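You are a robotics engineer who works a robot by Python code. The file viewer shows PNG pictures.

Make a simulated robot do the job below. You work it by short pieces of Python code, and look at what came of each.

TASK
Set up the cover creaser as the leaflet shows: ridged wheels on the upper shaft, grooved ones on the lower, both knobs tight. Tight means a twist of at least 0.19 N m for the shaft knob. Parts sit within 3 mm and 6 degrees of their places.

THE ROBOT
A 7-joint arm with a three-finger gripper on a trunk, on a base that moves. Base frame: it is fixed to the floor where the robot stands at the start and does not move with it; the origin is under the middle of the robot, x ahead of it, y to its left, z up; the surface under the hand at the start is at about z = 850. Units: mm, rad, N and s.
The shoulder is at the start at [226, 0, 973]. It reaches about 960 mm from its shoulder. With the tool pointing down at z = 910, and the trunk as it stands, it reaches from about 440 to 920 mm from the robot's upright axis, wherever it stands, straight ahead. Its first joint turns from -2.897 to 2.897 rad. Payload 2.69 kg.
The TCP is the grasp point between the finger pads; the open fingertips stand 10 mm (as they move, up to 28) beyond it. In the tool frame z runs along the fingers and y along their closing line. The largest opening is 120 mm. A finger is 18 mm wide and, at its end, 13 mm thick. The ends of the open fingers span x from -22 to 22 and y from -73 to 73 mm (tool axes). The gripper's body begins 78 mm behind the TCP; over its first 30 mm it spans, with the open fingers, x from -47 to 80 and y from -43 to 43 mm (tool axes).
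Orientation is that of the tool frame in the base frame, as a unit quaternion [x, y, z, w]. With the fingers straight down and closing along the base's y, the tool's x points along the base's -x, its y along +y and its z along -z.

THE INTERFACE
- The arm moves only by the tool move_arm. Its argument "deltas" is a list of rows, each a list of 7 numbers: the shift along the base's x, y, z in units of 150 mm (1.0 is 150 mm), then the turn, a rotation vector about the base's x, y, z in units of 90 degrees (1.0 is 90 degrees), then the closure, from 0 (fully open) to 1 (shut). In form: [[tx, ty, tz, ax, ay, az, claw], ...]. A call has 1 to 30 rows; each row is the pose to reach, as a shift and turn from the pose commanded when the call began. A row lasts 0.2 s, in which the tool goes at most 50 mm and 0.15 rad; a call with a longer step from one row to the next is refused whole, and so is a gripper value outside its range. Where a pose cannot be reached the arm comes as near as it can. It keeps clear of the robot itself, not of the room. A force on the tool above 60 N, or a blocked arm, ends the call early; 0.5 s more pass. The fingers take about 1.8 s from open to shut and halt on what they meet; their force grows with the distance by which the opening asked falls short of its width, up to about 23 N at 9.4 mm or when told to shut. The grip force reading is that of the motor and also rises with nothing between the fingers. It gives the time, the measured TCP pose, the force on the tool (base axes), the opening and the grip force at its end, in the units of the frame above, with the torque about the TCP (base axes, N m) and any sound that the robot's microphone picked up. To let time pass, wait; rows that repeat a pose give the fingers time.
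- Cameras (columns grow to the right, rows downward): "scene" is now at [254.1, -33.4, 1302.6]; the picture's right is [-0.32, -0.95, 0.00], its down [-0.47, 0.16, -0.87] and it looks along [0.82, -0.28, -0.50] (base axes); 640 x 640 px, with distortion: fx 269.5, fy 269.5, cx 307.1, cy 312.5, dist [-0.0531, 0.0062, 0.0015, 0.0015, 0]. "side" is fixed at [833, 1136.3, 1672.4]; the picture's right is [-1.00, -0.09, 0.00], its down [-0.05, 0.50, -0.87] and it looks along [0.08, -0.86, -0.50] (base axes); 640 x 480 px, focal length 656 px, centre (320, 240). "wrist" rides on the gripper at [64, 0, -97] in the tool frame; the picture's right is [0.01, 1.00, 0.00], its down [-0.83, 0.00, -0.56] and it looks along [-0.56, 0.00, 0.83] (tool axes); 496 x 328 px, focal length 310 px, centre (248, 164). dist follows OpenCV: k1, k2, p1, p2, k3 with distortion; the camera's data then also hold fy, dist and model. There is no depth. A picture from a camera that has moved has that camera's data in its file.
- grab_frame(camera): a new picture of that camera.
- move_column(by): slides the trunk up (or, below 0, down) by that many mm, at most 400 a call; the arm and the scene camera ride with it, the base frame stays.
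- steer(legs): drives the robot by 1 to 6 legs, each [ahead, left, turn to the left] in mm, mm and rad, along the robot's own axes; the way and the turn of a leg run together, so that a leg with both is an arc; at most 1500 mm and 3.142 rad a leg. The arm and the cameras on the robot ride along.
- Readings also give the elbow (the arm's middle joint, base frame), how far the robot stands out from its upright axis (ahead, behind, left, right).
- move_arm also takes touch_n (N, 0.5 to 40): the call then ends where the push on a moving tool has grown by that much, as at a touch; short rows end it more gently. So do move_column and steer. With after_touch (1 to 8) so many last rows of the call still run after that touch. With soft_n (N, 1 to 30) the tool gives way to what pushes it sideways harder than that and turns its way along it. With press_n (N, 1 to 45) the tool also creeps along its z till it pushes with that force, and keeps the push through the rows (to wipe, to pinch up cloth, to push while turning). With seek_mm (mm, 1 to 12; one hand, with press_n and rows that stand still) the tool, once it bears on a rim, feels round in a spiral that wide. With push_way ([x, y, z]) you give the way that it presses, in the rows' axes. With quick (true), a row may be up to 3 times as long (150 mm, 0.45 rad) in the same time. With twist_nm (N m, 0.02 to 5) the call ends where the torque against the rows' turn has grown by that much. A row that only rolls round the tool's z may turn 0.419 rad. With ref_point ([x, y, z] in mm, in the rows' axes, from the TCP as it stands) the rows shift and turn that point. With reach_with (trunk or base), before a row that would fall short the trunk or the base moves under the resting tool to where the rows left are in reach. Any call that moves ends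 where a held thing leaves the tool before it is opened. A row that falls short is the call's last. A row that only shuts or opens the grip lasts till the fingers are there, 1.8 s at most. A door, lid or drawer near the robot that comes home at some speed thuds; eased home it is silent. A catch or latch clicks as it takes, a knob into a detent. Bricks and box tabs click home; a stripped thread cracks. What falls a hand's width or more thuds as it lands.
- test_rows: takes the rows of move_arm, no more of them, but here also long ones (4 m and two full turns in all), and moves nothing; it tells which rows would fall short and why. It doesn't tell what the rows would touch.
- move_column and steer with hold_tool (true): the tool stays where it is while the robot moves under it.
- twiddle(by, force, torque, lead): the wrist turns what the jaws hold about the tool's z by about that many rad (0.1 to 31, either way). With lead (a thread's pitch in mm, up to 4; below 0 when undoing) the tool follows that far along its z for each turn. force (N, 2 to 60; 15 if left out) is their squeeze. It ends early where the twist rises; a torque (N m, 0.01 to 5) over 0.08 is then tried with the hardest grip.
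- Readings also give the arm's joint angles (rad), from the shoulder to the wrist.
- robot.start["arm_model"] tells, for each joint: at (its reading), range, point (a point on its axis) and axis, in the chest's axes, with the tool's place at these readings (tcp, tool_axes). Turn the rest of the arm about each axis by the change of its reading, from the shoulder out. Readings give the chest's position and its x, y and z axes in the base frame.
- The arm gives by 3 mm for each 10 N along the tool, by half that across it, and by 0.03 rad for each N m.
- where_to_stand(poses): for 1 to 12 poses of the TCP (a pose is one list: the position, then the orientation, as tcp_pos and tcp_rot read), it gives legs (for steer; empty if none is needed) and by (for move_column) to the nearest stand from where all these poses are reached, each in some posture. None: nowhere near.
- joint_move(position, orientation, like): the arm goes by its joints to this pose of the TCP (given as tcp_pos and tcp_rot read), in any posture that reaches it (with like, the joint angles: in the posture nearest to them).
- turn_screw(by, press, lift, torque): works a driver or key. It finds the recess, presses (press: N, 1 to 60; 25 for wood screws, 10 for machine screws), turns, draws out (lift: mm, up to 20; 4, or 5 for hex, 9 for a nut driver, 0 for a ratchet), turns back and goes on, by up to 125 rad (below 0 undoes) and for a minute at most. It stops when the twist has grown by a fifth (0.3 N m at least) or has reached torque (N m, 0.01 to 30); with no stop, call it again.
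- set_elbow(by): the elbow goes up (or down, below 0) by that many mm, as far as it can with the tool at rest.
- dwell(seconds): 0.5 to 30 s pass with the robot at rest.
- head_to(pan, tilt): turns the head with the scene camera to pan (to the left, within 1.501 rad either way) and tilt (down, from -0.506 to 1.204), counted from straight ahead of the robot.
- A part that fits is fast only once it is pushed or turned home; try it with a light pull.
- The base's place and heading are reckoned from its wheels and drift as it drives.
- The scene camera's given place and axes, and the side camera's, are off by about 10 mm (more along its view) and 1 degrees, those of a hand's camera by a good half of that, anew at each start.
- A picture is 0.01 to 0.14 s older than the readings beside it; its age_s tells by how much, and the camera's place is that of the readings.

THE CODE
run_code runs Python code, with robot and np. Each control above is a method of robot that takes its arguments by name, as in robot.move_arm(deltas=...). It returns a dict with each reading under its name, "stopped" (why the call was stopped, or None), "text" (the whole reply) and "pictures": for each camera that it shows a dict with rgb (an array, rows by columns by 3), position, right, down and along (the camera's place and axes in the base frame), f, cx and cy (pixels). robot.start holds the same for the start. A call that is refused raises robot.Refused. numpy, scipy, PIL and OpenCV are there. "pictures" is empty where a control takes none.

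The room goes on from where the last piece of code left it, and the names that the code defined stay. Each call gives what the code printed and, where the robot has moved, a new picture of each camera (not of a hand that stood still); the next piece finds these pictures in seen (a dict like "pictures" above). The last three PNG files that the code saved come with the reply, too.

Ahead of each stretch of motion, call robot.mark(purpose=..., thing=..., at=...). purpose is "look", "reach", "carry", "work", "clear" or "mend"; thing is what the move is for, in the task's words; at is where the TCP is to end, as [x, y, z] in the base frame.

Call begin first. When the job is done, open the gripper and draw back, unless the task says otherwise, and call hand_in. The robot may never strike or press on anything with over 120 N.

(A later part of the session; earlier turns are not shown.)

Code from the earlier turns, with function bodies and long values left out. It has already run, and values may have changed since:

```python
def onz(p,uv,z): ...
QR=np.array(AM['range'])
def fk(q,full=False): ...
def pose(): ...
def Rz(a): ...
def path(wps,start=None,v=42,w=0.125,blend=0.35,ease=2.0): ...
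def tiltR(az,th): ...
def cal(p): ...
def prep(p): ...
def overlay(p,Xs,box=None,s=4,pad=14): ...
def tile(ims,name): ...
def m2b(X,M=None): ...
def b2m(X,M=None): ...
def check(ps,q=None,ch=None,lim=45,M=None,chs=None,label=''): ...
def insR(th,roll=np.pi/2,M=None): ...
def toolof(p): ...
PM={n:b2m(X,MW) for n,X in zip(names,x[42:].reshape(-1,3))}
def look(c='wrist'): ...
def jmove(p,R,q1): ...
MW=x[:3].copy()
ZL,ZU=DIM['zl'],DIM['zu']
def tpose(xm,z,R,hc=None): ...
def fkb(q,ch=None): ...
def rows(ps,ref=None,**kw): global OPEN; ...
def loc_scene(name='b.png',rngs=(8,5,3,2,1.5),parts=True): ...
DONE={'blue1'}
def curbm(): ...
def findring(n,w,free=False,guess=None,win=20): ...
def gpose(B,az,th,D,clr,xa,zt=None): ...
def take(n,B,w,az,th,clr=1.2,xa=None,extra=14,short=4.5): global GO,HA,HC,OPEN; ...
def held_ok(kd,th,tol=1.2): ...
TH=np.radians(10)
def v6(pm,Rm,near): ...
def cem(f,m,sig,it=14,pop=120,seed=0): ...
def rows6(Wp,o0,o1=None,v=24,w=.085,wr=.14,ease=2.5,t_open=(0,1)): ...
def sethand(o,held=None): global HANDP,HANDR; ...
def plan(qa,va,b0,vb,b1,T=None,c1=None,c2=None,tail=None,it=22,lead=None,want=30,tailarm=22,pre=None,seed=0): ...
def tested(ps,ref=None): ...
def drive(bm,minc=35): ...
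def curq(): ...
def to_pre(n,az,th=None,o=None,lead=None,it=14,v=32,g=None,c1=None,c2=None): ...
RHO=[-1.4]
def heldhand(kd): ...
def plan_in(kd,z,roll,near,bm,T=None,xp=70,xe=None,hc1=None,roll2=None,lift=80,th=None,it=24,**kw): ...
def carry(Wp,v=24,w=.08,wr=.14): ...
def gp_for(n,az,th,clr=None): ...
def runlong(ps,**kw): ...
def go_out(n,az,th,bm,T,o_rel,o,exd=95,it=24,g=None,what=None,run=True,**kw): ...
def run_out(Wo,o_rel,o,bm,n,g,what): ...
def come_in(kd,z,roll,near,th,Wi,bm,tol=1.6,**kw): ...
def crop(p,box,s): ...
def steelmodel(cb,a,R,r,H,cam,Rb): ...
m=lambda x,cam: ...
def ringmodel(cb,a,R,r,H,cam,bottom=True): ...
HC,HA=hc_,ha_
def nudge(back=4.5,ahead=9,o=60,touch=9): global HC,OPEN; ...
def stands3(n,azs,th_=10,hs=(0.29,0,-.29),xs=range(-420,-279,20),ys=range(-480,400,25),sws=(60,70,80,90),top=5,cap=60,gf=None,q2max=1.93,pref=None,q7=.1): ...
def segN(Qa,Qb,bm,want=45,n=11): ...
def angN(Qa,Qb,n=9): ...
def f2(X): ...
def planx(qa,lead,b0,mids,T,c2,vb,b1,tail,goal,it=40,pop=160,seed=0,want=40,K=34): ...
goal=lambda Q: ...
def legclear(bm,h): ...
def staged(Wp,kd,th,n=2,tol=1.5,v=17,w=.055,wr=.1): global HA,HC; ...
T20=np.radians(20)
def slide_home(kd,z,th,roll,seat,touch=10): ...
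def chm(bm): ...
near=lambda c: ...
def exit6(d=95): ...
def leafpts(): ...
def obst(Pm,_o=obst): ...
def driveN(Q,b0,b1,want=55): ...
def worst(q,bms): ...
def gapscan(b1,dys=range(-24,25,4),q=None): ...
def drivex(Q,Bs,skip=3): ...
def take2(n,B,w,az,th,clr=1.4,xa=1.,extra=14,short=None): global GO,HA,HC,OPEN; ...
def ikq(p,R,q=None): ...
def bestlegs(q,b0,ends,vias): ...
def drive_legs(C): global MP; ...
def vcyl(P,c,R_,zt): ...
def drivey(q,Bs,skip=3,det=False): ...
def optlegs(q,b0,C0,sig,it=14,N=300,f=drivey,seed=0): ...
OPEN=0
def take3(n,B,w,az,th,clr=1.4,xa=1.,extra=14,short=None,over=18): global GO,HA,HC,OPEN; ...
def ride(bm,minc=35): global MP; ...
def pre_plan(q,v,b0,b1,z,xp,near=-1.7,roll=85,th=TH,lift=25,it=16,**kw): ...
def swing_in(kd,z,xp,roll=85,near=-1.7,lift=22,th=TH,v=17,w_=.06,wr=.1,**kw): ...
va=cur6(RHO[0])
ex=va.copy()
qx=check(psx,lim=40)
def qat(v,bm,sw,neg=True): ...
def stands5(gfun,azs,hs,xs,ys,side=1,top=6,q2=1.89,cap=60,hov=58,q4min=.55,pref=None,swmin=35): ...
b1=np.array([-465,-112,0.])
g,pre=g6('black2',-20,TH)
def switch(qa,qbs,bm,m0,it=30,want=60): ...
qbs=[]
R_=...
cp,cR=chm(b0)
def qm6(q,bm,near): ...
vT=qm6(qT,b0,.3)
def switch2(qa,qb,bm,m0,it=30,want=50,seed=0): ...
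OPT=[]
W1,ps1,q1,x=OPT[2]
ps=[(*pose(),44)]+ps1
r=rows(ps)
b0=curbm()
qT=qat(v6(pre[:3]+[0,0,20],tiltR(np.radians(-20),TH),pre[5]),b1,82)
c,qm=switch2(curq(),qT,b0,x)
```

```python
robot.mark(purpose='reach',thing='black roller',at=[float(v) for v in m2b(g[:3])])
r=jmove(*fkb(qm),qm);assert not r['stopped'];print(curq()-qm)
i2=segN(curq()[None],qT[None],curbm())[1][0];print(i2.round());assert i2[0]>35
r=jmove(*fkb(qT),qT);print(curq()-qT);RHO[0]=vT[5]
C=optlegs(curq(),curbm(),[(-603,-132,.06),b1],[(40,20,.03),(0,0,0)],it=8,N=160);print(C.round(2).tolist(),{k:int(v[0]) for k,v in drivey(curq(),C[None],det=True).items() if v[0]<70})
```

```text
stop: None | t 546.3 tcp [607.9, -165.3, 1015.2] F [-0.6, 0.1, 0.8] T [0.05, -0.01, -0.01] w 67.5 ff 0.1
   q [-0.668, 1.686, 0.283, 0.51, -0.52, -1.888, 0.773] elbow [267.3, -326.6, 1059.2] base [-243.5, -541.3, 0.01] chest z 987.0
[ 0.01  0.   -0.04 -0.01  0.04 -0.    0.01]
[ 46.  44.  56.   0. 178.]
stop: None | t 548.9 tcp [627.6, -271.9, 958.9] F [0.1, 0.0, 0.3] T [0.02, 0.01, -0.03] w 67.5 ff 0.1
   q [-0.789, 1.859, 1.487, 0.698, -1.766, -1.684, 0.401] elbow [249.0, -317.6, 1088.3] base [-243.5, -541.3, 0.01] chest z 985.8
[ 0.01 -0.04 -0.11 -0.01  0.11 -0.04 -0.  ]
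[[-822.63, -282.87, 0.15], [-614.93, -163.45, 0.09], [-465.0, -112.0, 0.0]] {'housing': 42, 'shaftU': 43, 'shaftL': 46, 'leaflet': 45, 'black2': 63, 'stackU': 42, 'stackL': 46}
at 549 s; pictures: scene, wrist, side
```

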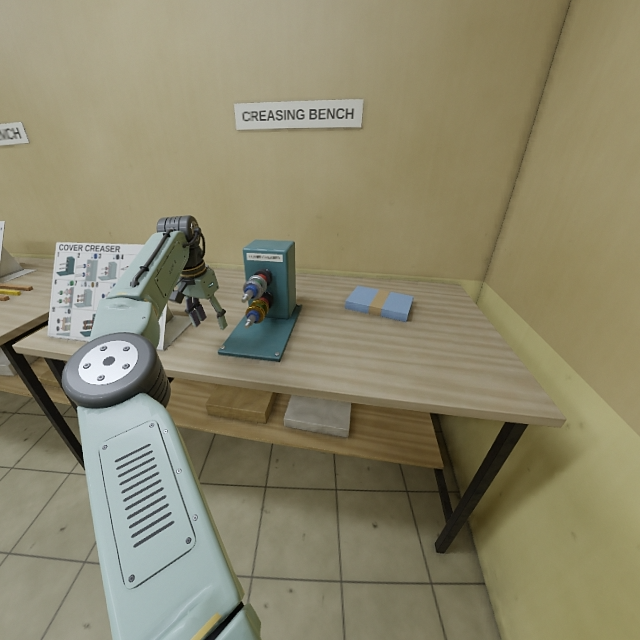

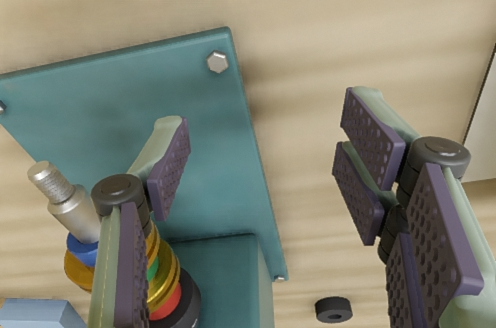

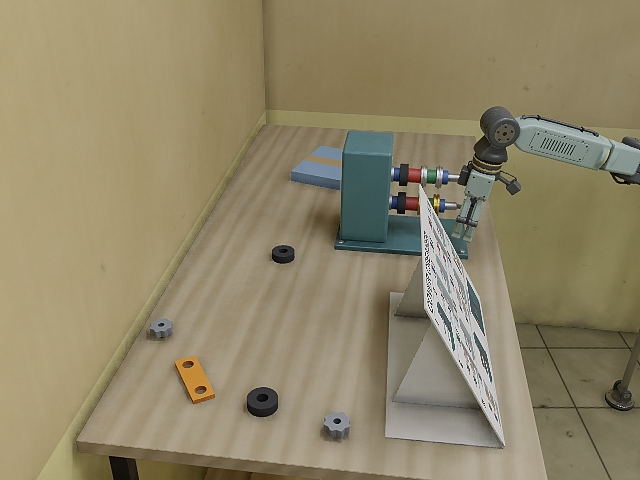

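```python
r=drive_legs(C);MP=loc_scene();print(curbm(),b2m(pose()[0]),worst(curq(),[curbm()]))
w=look();B,im=findring('black2',w);tile([im],'c.png');print(b2m(B))
```

```text
legs [[220.686, 93.354, -0.058], [152.206, 44.474, -0.093]]
stop: None | t 552.0 tcp [1034.9, -298.1, 959.6] F [0.1, 0.4, -0.2] T [0.04, -0.01, -0.01] w 67.5 ff 0.0
   q [-0.785, 1.859, 1.487, 0.691, -1.763, -1.686, 0.405] elbow [653.5, -284.4, 1088.1] base [134.2, -424.1, -0.151] chest z 986.1
  fit n 57 med|r| 0.23 inl 0.82
scene: machine [ 607.5   -381.911   -0.146] change [-3.175 -5.308 -0.005]
[-462.141 -110.535   -0.005] [410.68  145.044 959.6  ] {'housing': (49, 16, -462), 'shaftU': (40, 6, -462), 'leaflet': (63, 17, -462)}
  fit n 78 med|r| 0.08 inl 0.99
black2 at [1044.5  -304.28   26.98   10.22   17.82  849.39] shift [ 2.38 -4.92]
[421.07 140.33 849.39]
at 552 s; pictures: scene, wrist, side, b.png, c.png
```

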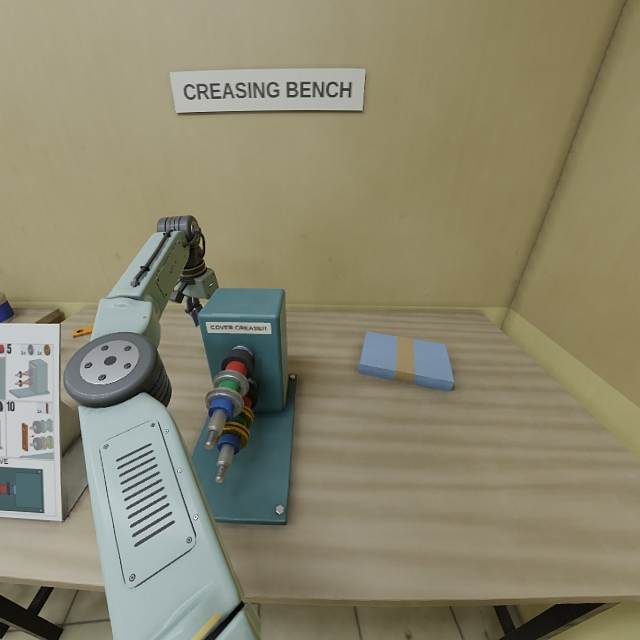

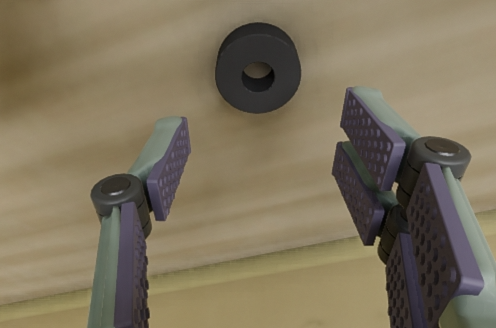

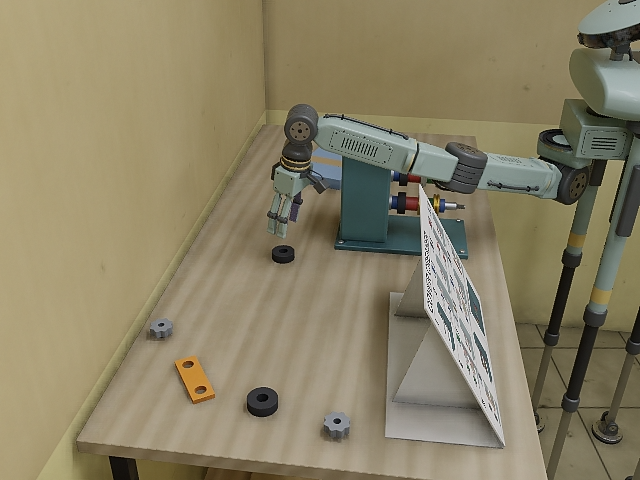

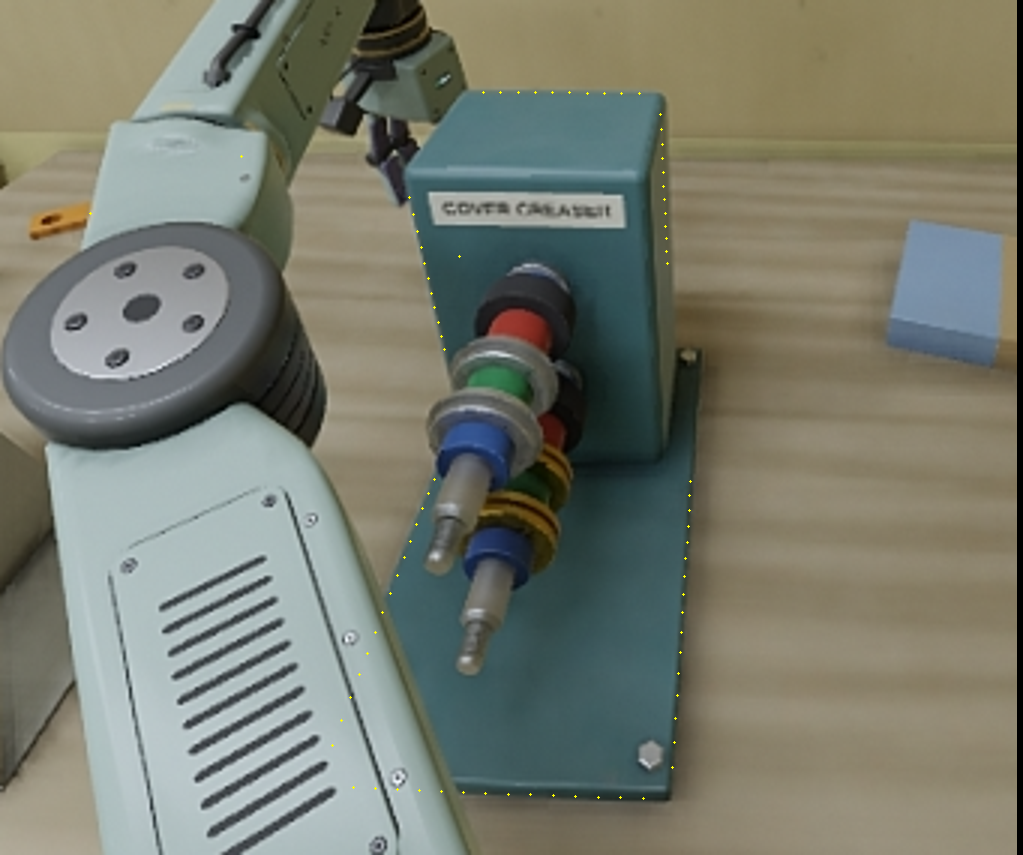

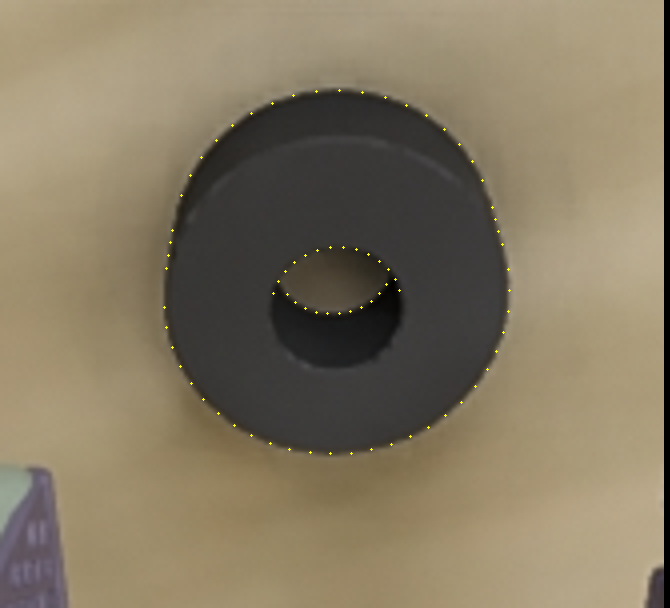

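```python
azb=np.radians(-20)+MP[2];gp,gR=gpose(B,azb,TH,54,1.6,1.,B[2]);ref=toolof(w)
ps=path([(gp+[0,0,20],gR,68),(gp,gR,68)],start=(*ref,OPEN),v=18);q=curq()
for p,R,o in ps: q,e=ikq(p,R,q)
print(q.round(2),worst(q,[curbm()]));tested(ps,ref)
```

```text
[-0.85  1.75  1.52  0.85 -1.73 -1.56  0.32] {'table': (4, 45, -462), 'housing': (47, 12, -462), 'shaftU': (47, 6, -462), 'leaflet': (47, 18, -462)}
at 552 s; pictures: scene, wrist, side
```

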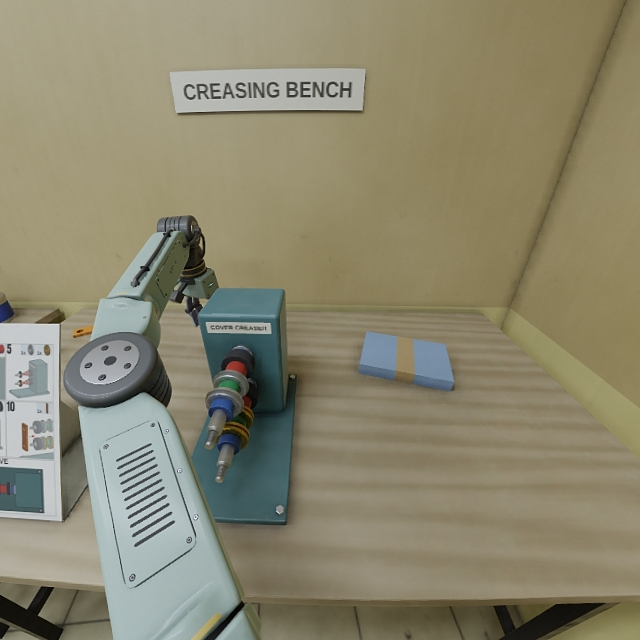

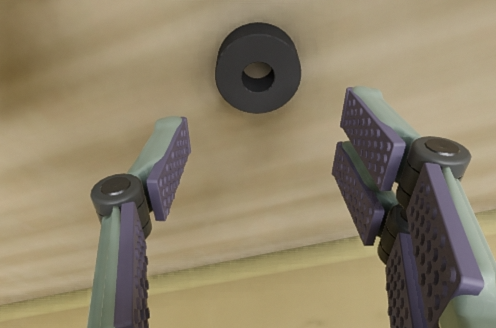

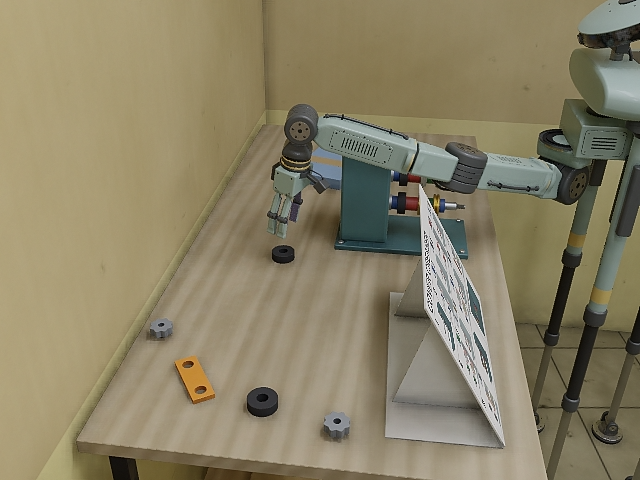

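```python
w,im=take('black2',B,w,azb,TH,1.6,1.,14,short=None);tile([im],'c.png');print(HC)
heldhand('black');p0,R0=toolof(w);b0=curbm()
tgt=m2b(b2m(p0)+[0,12,30]);ps=path([(p0+[0,0,12],R0,0),(tgt,R0,0)],start=(p0,R0,0),v=14,ease=2);q=curq()
for p,R,o in ps: q,e=ikq(p,R,q)
print(q.round(2),worst(q,[b0]));tested(ps,(p0,R0))
v=v6(b2m(tgt),Rz(-MP[2])@R0,RHO[0])
for b1 in((-850,-100,0),(-870,-70,0)):
    C=np.array([b0,b1]);print(b1,{k:int(v_[0]) for k,v_ in drivey(q,C[None],det=True).items() if v_[0]<80})
    Wi,qi=pre_plan(q,v,b0,b1,ZL,52,near=1.7,roll=-85,lift=0)
```

```text
stop: None | t 555.2 tcp [1042.1, -303.6, 882.1] F [-0.3, 0.3, 0.0] T [0.04, -0.01, -0.03] w 53.0 ff 22.4
   q [-0.84, 1.742, 1.506, 0.836, -1.709, -1.573, 0.332] elbow [649.9, -260.9, 1051.2] base [134.7, -424.0, -0.151] chest z 988.6
    ["joints allow a turn about the tool's z of: [2.618, -3.316]"]
  fit n 61 med|r| 0.08 inl 1.00
in hand [ 1.57  -0.078 31.727] d [-0.341 -0.078 -0.54 ] tilt [ 0.092 -0.282]
[ 1.57  -0.078 31.727]
[-0.81  1.78  1.49  0.74 -1.72 -1.62  0.39] {'table': (17, 49, -462), 'housing': (51, 15, -462), 'shaftU': (41, 6, -462), 'leaflet': (52, 17, -462)}
(-850, -100, 0) {'housing': 45, 'baseplate': 37, 'shaftU': 40, 'shaftL': 78, 'leaflet': 20, 'stackU': 42, 'stackL': 73}
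plan cost 1.82
   {'arm': 109.56, 'hand': 18.0, 'short': 0.0, 'mg': 0.22, 'self': 18.29, 'len': 205.57, 'step': 0.16}
   {'arm': 101.9, 'hand': -36.8, 'short': 0.0, 'mg': 0.31, 'self': 29.5, 'len': 102.0, 'step': 0.08}
   q [-1.61  1.17  1.53  2.33 -0.26 -0.58  0.68] [-1.34  1.2   1.44  2.02 -0.25 -0.52  0.68]
   ctrl [[-20, 125, 935, -0.1, -0.6, 0.7], [-63, 70, 938, -0.2, -1.1, 1.2], [-82, 4, 945, -0.3, -1.5, 1.8]]
(-870, -70, 0) {'housing': 50, 'baseplate': 42, 'shaftU': 40, 'shaftL': 78, 'leaflet': -1, 'stackU': 42, 'stackL': 73}
plan cost 1.84
   {'arm': 117.33, 'hand': 9.14, 'short': 0.0, 'mg': 0.22, 'self': 36.15, 'len': 219.31, 'step': 0.16}
   {'arm': 101.19, 'hand': -36.8, 'short': 0.0, 'mg': 0.34, 'self': 46.43, 'len': 102.0, 'step': 0.09}
   q [-1.5   1.2   1.53  2.31 -0.15 -0.65  0.57] [-1.24  1.23  1.45  1.98 -0.15 -0.56  0.56]
   ctrl [[-26, 145, 929, -0.1, -0.6, 0.8], [-62, 77, 939, -0.2, -1.1, 1.2], [-82, 4, 945, -0.3, -1.5, 1.8]]
at 555 s; pictures: scene, wrist, side, c.png
```

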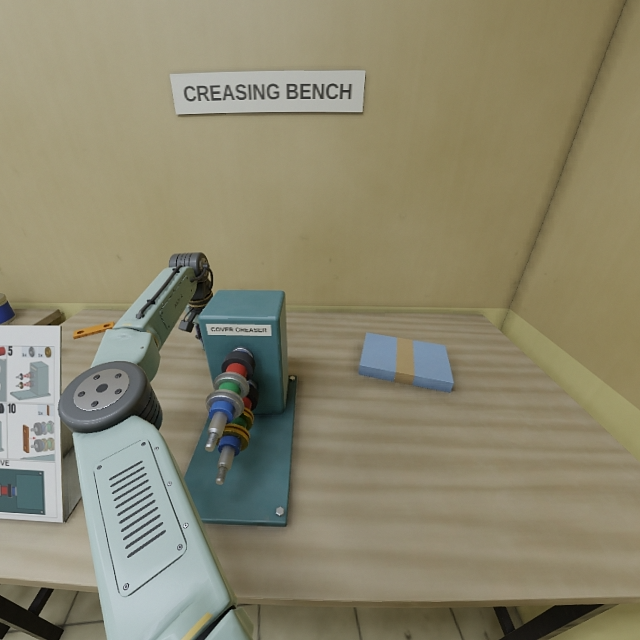

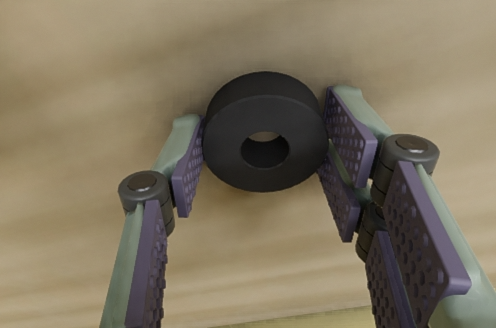

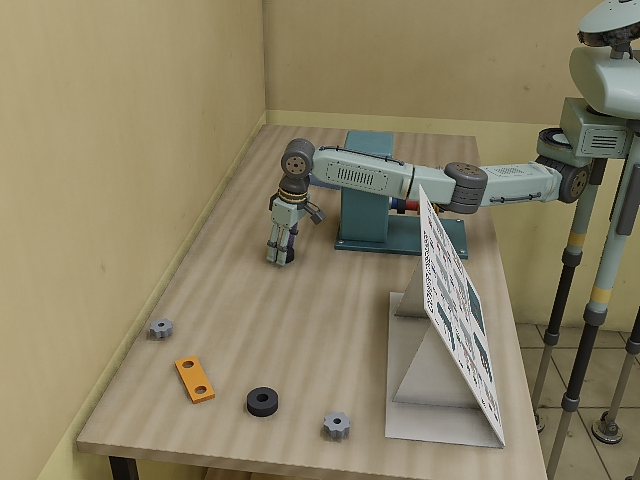

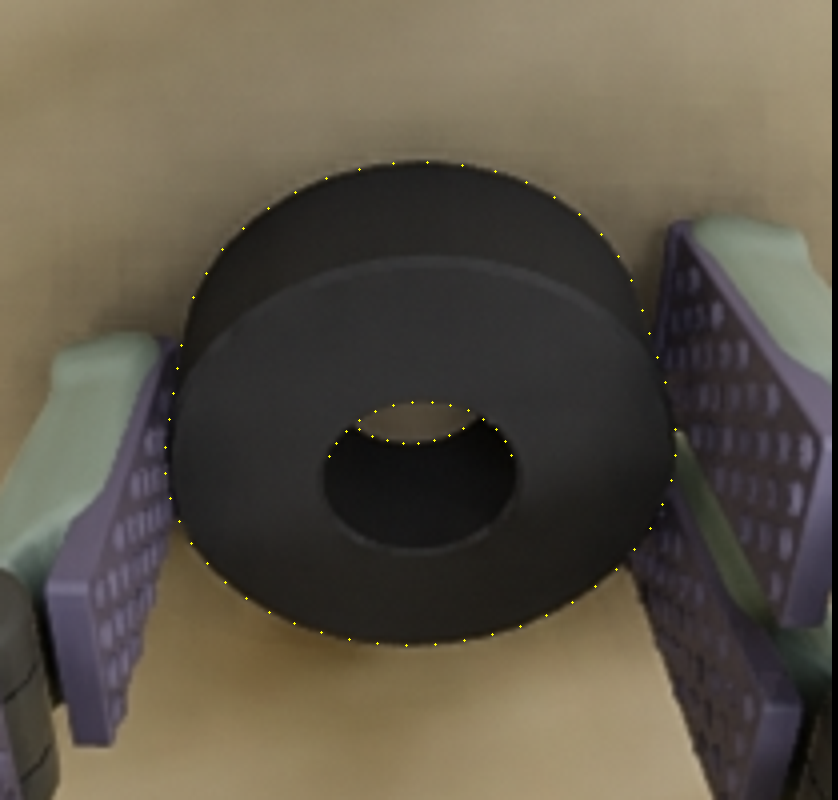

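```python
R1=tiltR(np.radians(-6)+MP[2],np.radians(11));tgt=m2b(b2m(p0)+[6,14,34]);ps=path([(p0+[0,0,12],R0,0),(tgt,R1,0)],start=(p0,R0,0),v=14,w=.07,ease=2);q=curq()
for p,R,o in ps: q,e=ikq(p,R,q)
print(q.round(2),worst(q,[b0]));tested(ps,(p0,R0))
for by in(-120,-110,-100):
    C=np.array([b0,(-885,by,0)]);print(by,{k:int(v_[0]) for k,v_ in drivey(q,C[None],det=True).items() if v_[0]<80})
v=v6(b2m(tgt),Rz(-MP[2])@R1,RHO[0]);Wi,qi=pre_plan(q,v,b0,(-885,-110,0),ZL,52,near=1.7,roll=-85,lift=0)
```

```text
[-0.82  1.79  1.51  0.77 -1.71 -1.59  0.13] {'table': (21, 49, -462), 'housing': (49, 15, -462), 'shaftU': (43, 6, -462), 'leaflet': (52, 17, -462)}
-120 {'housing': 37, 'baseplate': 34, 'shaftU': 42, 'leaflet': 39, 'stackU': 45, 'stackL': 76}
-110 {'housing': 42, 'baseplate': 39, 'shaftU': 42, 'leaflet': 34, 'stackU': 45, 'stackL': 77}
-100 {'housing': 44, 'baseplate': 40, 'shaftU': 42, 'leaflet': 27, 'stackU': 45, 'stackL': 77}
plan cost 1.70
   {'arm': 144.76, 'hand': 21.53, 'short': 0.0, 'mg': 0.21, 'self': 30.88, 'len': 181.52, 'step': 0.14}
   {'arm': 101.49, 'hand': -36.8, 'short': 0.0, 'mg': 0.43, 'self': 41.65, 'len': 102.0, 'step': 0.09}
   q [-1.53  1.23  1.52  2.21 -0.23 -0.53  0.62] [-1.27  1.26  1.45  1.89 -0.23 -0.45  0.61]
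   ctrl [[-33, 115, 935, -0.1, -0.6, 0.6], [-65, 64, 940, -0.1, -1.1, 1.1], [-82, 4, 945, -0.3, -1.5, 1.8]]
at 555 s; pictures: scene, wrist, side
```

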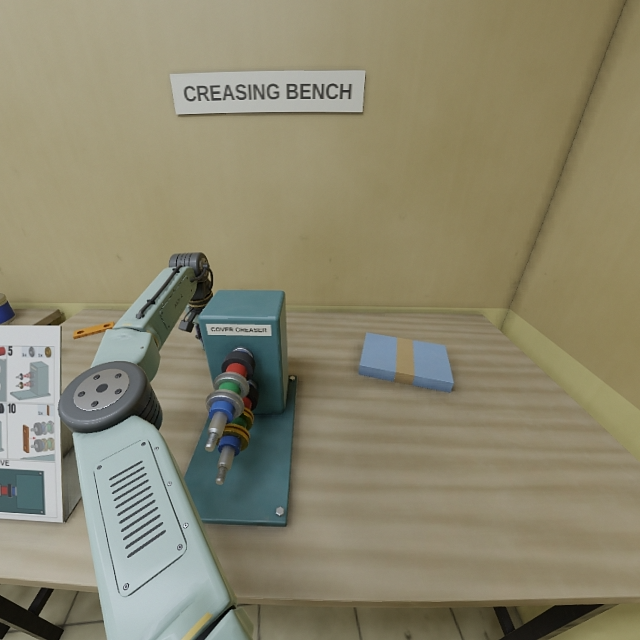

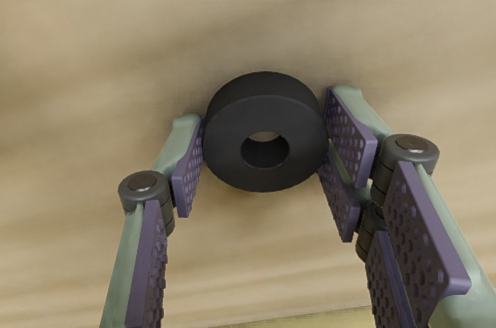

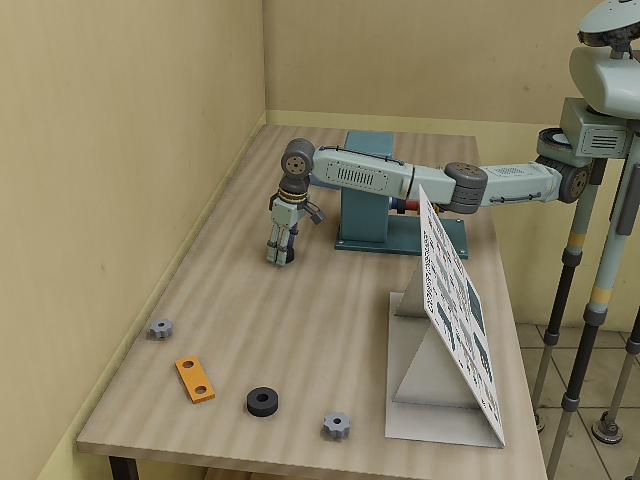

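```python
robot.mark(purpose='carry',thing='black roller to the lower shaft',at=[float(v) for v in tpose(-50,ZL,insR(TH,np.radians(-85)))])
r=rows(ps,(p0,R0));assert not r['stopped'];RHO[0]=v[5];ok,im=held_ok('black',TH,1.6);tile([im],'c.png');assert ok
C=np.array([curbm(),(-885,-115,0)]);dd=drivey(curq(),C[None],det=True);print({k:int(v[0]) for k,v in dd.items() if v[0]<80});assert min(v[0] for v in dd.values())>28
r=drive_legs(C);ok,im=held_ok('black',TH,1.6);tile([im],'c.png');MP=loc_scene();print(ok,curbm(),b2m(pose()[0]))
assert ok
Wi,ps=swing_in('black',ZL,52,roll=-85,near=1.7,lift=0,v=22,w_=.08,wr=.13)
```

```text
stop: None | t 557.1 tcp [1049.3, -288.7, 914.0] F [0.5, 0.0, -0.9] T [-0.01, 0.05, 0.04] w 53.0 ff 22.4
   q [-0.819, 1.784, 1.484, 0.773, -1.686, -1.59, 0.117] elbow [654.6, -268.9, 1067.3] base [134.7, -424.0, -0.151] chest z 988.6
    ["joints allow a turn about the tool's z of: [2.793, -3.142]"]
  fit n 61 med|r| 0.12 inl 0.98
in hand [ 1.44  -0.05  32.059] d [-0.13   0.028  0.333] tilt [ 0.031 -0.356]
held: edge points 59
{'housing': 39, 'baseplate': 36, 'shaftU': 42, 'shaftL': 79, 'leaflet': 37, 'stackU': 44, 'stackL': 76}
legs [[-423.326, -5.724, 0.005]]
stop: stopped in leg 1: the held thing left the tool; the commanded pose is now the measured one | t 559.6 tcp [916.5, -271.6, 913.6] F [0.1, 0.0, -1.0] T [0.02, -0.01, -0.01] w 0.0 ff 15.4
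   q [-0.82, 1.782, 1.484, 0.775, -1.684, -1.59, 0.117] elbow [519.7, -253.5, 1067.8] base [0.2, -407.3, -0.153] chest z 988.6
    ['stopped in leg 1: the held thing left the tool; the commanded pose is now the measured one']
Traceback (most recent call last):
  File "code244", line 4, in <module>
    r=drive_legs(C);ok,im=held_ok('black',TH,1.6);tile([im],'c.png');MP=loc_scene();print(ok,curbm(),b2m(pose()[0]))
  File "code198", line 9, in drive_legs
    r=upd(robot.steer(legs=legs));brief(r);assert not r['stopped'];return r
                                                  ^^^^^^^^^^^^^^^^
AssertionError
at 560 s; pictures: scene, wrist, side, c.png
```

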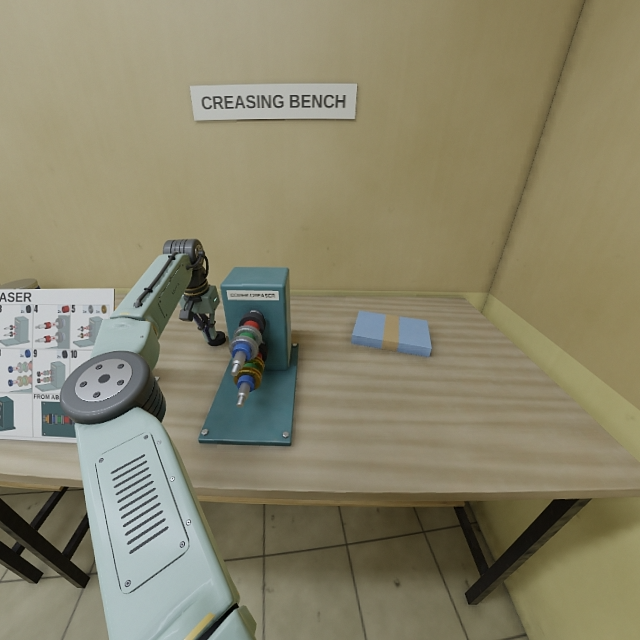

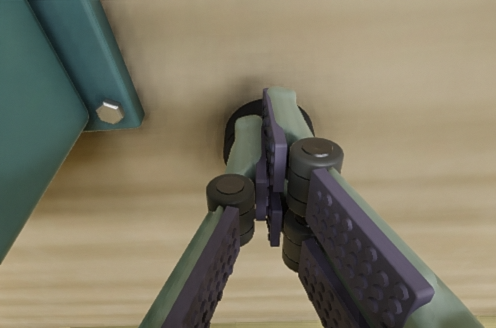

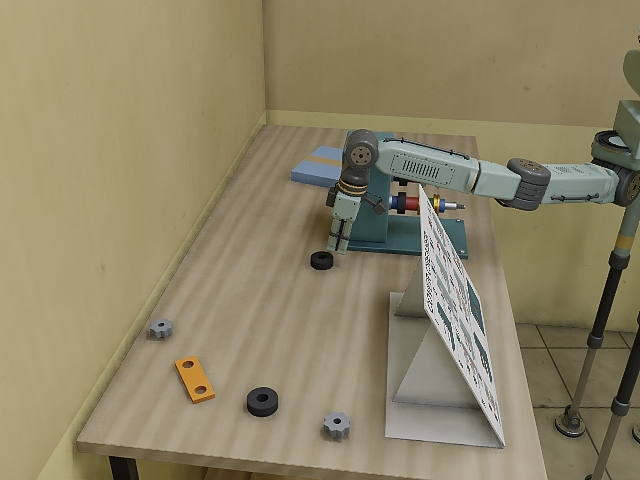

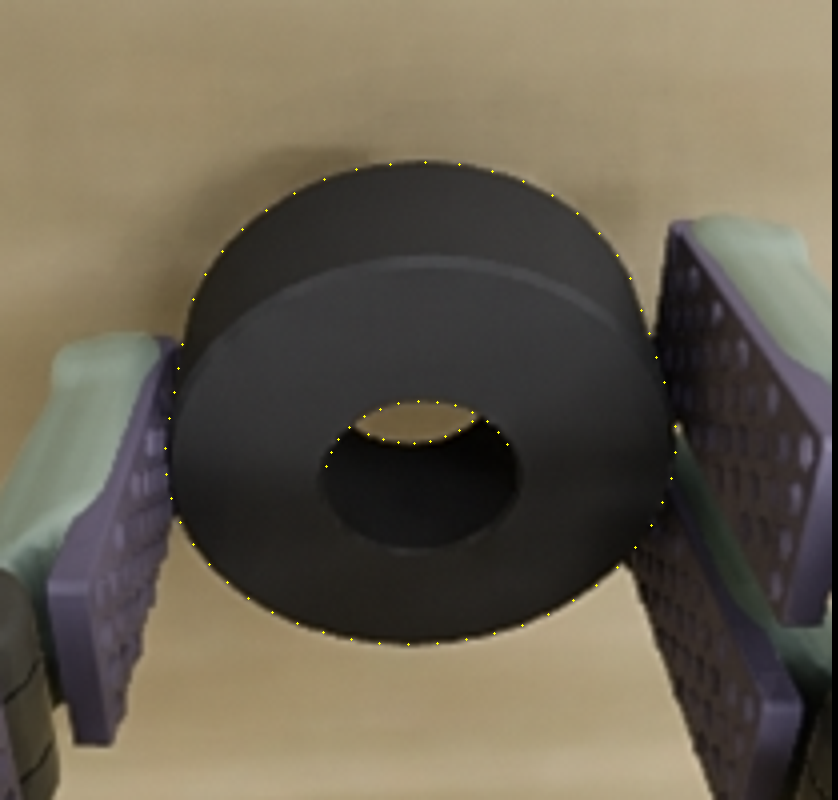

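```python
DONE.discard('black2');OPEN=0
MP=loc_scene();print(curbm(),b2m(pose()[0]))
s=prep(cal(look('side')));c=prep(cal(look('scene')));w=look()
Ps=b2m(onz(s,(321.5,256.5),870),MW);Pc=b2m(onz(c,(216,335),870));print(Ps,Pc)
p=prep(cal(w));print(b2m(onz(p,(268,142),870)))
PM['black2']=np.array([Ps[0],Pc[1],868.])
X=lambda M,cam:ringmodel(m2b(np.r_[PM['black2'][:2],850],M),[0,0,1],27,10,18,cam)
tile([overlay(q_,[X(M,q_['position'])[0][X(M,q_['position'])[2]]],s=sc,pad=25) for q_,M,sc in((s,MW,8),(c,MP,8),(p,MP,3))],'c.png')
```

```text
fit n 76 med|r| 0.31 inl 0.75
scene: machine [ 608.243 -381.969   -0.143] change [ 0.743 -0.058  0.003]
[-598.21  -111.814   -0.01 ] [289.36  153.215 913.6  ]
[324.721 162.241 870.   ] [325.436 153.754 870.   ]
[315.211 153.267 870.   ]
at 560 s; pictures: b.png, c.png
```

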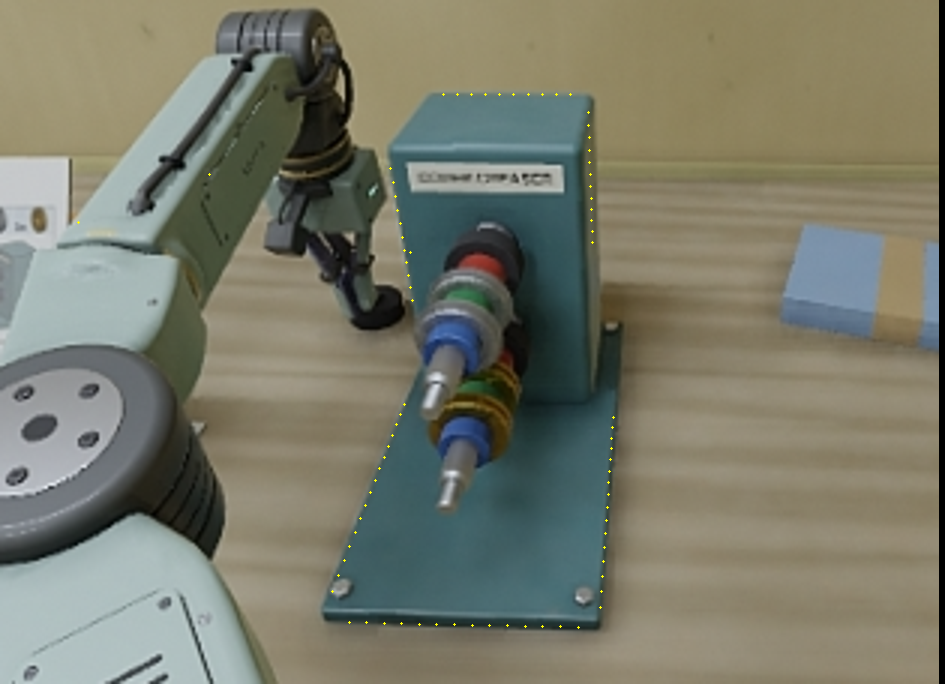

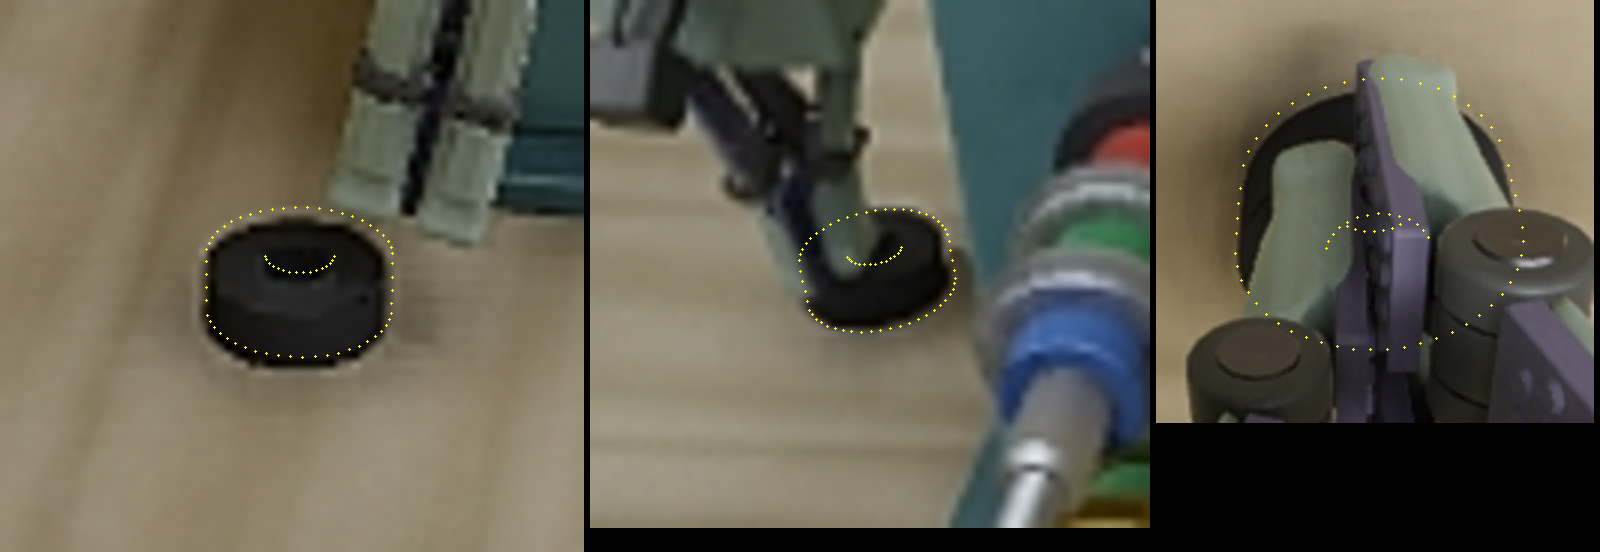

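```python
PM['black2']=np.array([329.,154.,868.]);B=m2b([329,154,849.8]);azb=np.radians(-6)+MP[2];sethand(68);p0,R0=toolof(w)
for t in(10,12,14,16):
    gp,gR=gpose(B,azb,np.radians(t),54,1.6,1.+(t-10)*.3,B[2]);qa_,e=ikq(gp+[0,0,30],gR);qb_,e2=ikq(gp,gR,qa_);print(t,qa_.round(2),qb_.round(2),round(e+e2,1),worst(qb_,[curbm()]))
```

```text
10 [-0.56  1.78  1.53  0.32 -1.66 -1.62  0.33] [-0.51  1.74  1.54  0.21 -1.65 -1.58  0.38] 8.7 {'table': (4, 45, -598), 'housing': (16, 13, -598), 'baseplate': (14, 42, -598), 'shaftU': (-16, 10, -598), 'shaftL': (29, 10, -598)}
12 [-0.57  1.78  1.51  0.32 -1.65 -1.59  0.33] [-0.65  1.74  1.52  0.48 -1.65 -1.54  0.26] 0.1 {'table': (4, 45, -598), 'housing': (31, 40, -598), 'baseplate': (14, 42, -598), 'shaftU': (29, 10, -598), 'shaftL': (58, 10, -598)}
14 [-0.67  1.77  1.49  0.51 -1.66 -1.55  0.24] [-0.72  1.73  1.5   0.6  -1.65 -1.5   0.2 ] 0.1 {'table': (5, 45, -598), 'housing': (31, 40, -598), 'baseplate': (15, 42, -598), 'shaftU': (52, 10, -598), 'leaflet': (64, 14, -598)}
16 [-0.74  1.77  1.48  0.62 -1.66 -1.51  0.19] [-0.77  1.73  1.49  0.69 -1.65 -1.47  0.16] 0.1 {'table': (5, 45, -598), 'housing': (31, 40, -598), 'baseplate': (15, 42, -598), 'leaflet': (57, 14, -598)}
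at 560 s; pictures: none, as the robot has not moved
```

```python
gp,gR=gpose(B,azb,T20,54,1.4,4.2,B[2]);print(b2m(gp))
robot.mark(purpose='mend',thing='black roller',at=[float(v) for v in gp])
ps=path([(gp+[0,0,30],gR,68)],start=(p0,R0,0),v=14,w=.06);q=curq()
for p,R,o in ps: q,e=ikq(p,R,q)
print(len(ps),q.round(2),worst(q,[curbm()]));tested(ps,(p0,R0));r=rows(ps,(p0,R0))
w=look();B,im=findring('black2',w);tile([im],'c.png');print(b2m(B),worst(curq(),[curbm()]))
```

```text
[323.707 154.556 884.19 ]
8 [-0.83  1.75  1.45  0.78 -1.66 -1.44  0.12] {'table': (35, 45, -598), 'housing': (30, 40, -598), 'baseplate': (33, 42, -598), 'leaflet': (49, 13, -598)}
stop: None | t 561.6 tcp [949.3, -273.5, 915.6] F [0.0, -0.8, 0.1] T [0.05, 0.0, 0.03] w 67.8 ff 0.0
   q [-0.827, 1.749, 1.436, 0.777, -1.649, -1.45, 0.127] elbow [519.4, -247.9, 1055.4] base [-0.2, -407.3, -0.153] chest z 989.2
    ["joints allow a turn about the tool's z of: [2.793, -3.142]"]
  fit n 74 med|r| 0.09 inl 0.97
black2 at [ 955.33 -275.95   26.99    9.94   18.06  849.37] shift [-0.52  0.53]
[328.41 154.45 849.37] {'table': (37, 45, -599), 'housing': (30, 40, -599), 'baseplate': (34, 42, -599), 'leaflet': (48, 13, -599)}
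at 562 s; pictures: scene, wrist, side, c.png
```

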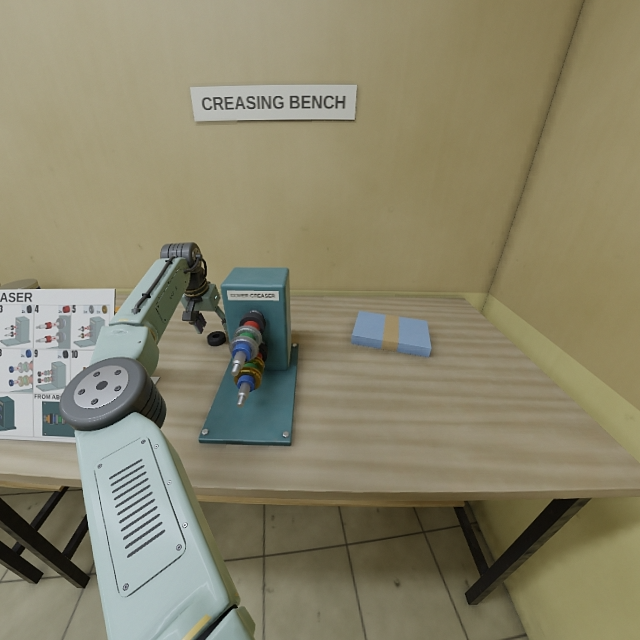

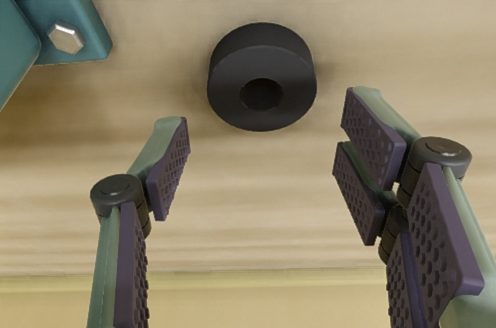

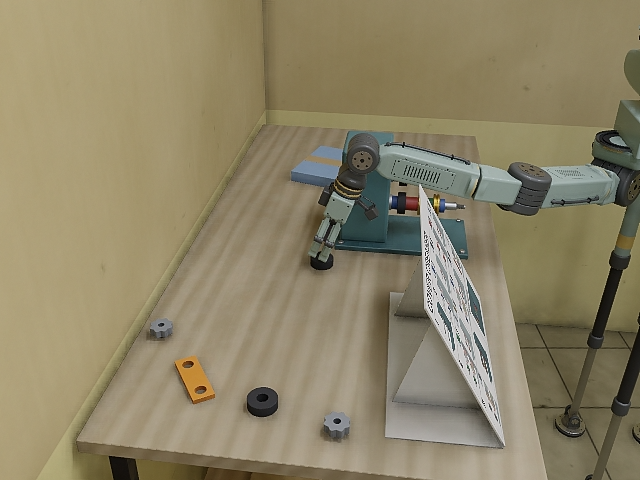

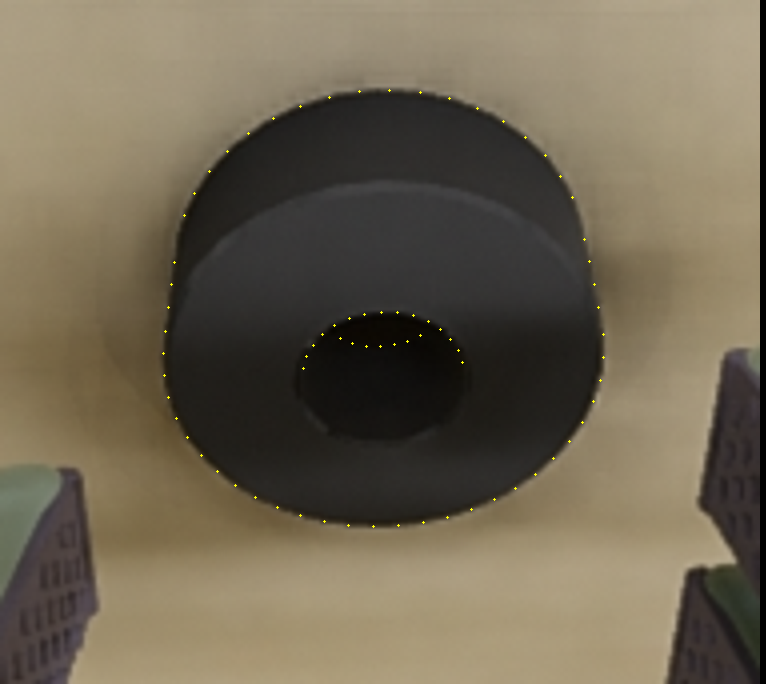

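```python
w,im=take('black2',B,w,azb,T20,1.3,4.2,14,short=None);tile([im],'c.png');print(HC)
heldhand('black');p0,R0=toolof(w);b0=curbm()
robot.mark(purpose='carry',thing='black roller to the lower shaft',at=[float(v) for v in tpose(-50,ZL,insR(T20,np.radians(-85)))])
tgt=m2b(b2m(p0)+[0,4,27]);ps=path([(tgt,R0,0)],start=(p0,R0,0),v=14,ease=2);tested(ps,(p0,R0))
r=rows(ps,(p0,R0));assert not r['stopped'];ok,im=held_ok('black',T20,1.6);tile([im],'c.png');assert ok
best=None
for by in(-130,-120,-110,-100):
    C=np.array([curbm(),(-890,by,0)]);dd=drivey(curq(),C[None],det=True);m_=min(v[0] for v in dd.values());print(by,{k:int(v[0]) for k,v in dd.items() if v[0]<80})
    if best is None or m_>best[0]: best=(m_,C)
assert best[0]>25
r=drive_legs(best[1]);ok,im=held_ok('black',T20,1.6);tile([im],'c.png');MP=loc_scene();print(ok,curbm(),b2m(pose()[0]))
assert ok
Wi,ps=swing_in('black',ZL,52,roll=-85,near=1.7,lift=0,th=T20,v=22,w_=.08,wr=.13)
```

```text
stop: None | t 563.8 tcp [951.1, -274.2, 885.8] F [-0.1, 0.2, 0.1] T [-0.01, 0.01, 0.04] w 53.1 ff 22.2
   q [-0.857, 1.698, 1.438, 0.845, -1.616, -1.401, 0.096] elbow [518.5, -234.9, 1039.8] base [-0.2, -407.2, -0.153] chest z 989.2
    ["joints allow a turn about the tool's z of: [2.793, -3.142]"]
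  fit n 55 med|r| 0.13 inl 1.00
in hand [ 7.794  0.135 33.705] d [ 1.067  0.135 -0.337] tilt [-0.314  0.466]
[ 7.794  0.135 33.705]
stop: None | t 564.9 tcp [950.0, -270.0, 911.6] F [-0.8, -1.4, -0.7] T [0.0, 0.02, -0.04] w 53.1 ff 22.6
   q [-0.836, 1.758, 1.459, 0.784, -1.674, -1.428, 0.129] elbow [518.3, -246.4, 1055.0] base [-0.2, -407.2, -0.153] chest z 985.3
    ["joints allow a turn about the tool's z of: [2.793, -3.142]"]
  fit n 54 med|r| 0.18 inl 0.94
in hand [ 7.824  0.12  33.694] d [ 0.03  -0.015 -0.011] tilt [-0.318  0.479]
held: edge points 51
-130 {'housing': 36, 'baseplate': 29, 'leaflet': 33, 'stackL': 72}
-120 {'housing': 39, 'baseplate': 34, 'leaflet': 30}
-110 {'housing': 39, 'baseplate': 35, 'leaflet': 26}
-100 {'housing': 39, 'baseplate': 35, 'leaflet': 21}
legs [[-291.337, -9.663, 0.01]]
stop: None | t 567.2 tcp [665.6, -230.0, 909.8] F [-0.6, 0.0, -0.7] T [0.0, -0.02, -0.05] w 53.1 ff 22.4
   q [-0.836, 1.756, 1.461, 0.785, -1.674, -1.428, 0.127] elbow [234.6, -208.6, 1054.6] base [-286.6, -373.3, -0.149] chest z 985.0
  fit n 54 med|r| 0.16 inl 0.96
in hand [ 7.702  0.131 33.788] d [-0.091 -0.005  0.083] tilt [-0.267  0.154]
held: edge points 52
  fit n 80 med|r| 0.20 inl 0.84
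scene: machine [ 608.667 -381.99    -0.143] change [ 0.424 -0.021  0.   ]
True [-887.381 -118.882   -0.006] [ 34.71  158.549 909.8  ]
plan cost 1.69
   {'arm': 135.37, 'hand': 15.74, 'short': 0.0, 'mg': 0.25, 'self': 24.02, 'len': 193.72, 'step': 0.12}
   {'arm': 103.93, 'hand': -38.04, 'short': 0.0, 'mg': 0.53, 'self': 35.15, 'len': 102.0, 'step': 0.09}
   q [-1.58  1.23  1.47  2.11 -0.85 -0.32  1.19] [-1.31  1.32  1.45  1.78 -0.89 -0.22  1.21]
   ctrl [[-12, 113, 930, -0.2, -0.7, 0.6], [-63, 55, 932, -0.3, -1.1, 1.2], [-84, 4, 945, -0.5, -1.4, 2.0]]
rows 20
   [ 38. 156. 876.] [0.36 0.   0.93]
   [ 16. 124. 891.] [ 0.59 -0.1   0.8 ]
   [-10.  85. 906.] [ 0.69 -0.43  0.58]
   [-30.  49. 918.] [ 0.5  -0.78  0.36]
   [-44.  15. 936.] [ 0.12 -0.98  0.13]
at 567 s; pictures: scene, wrist, side, c.png, b.png
```

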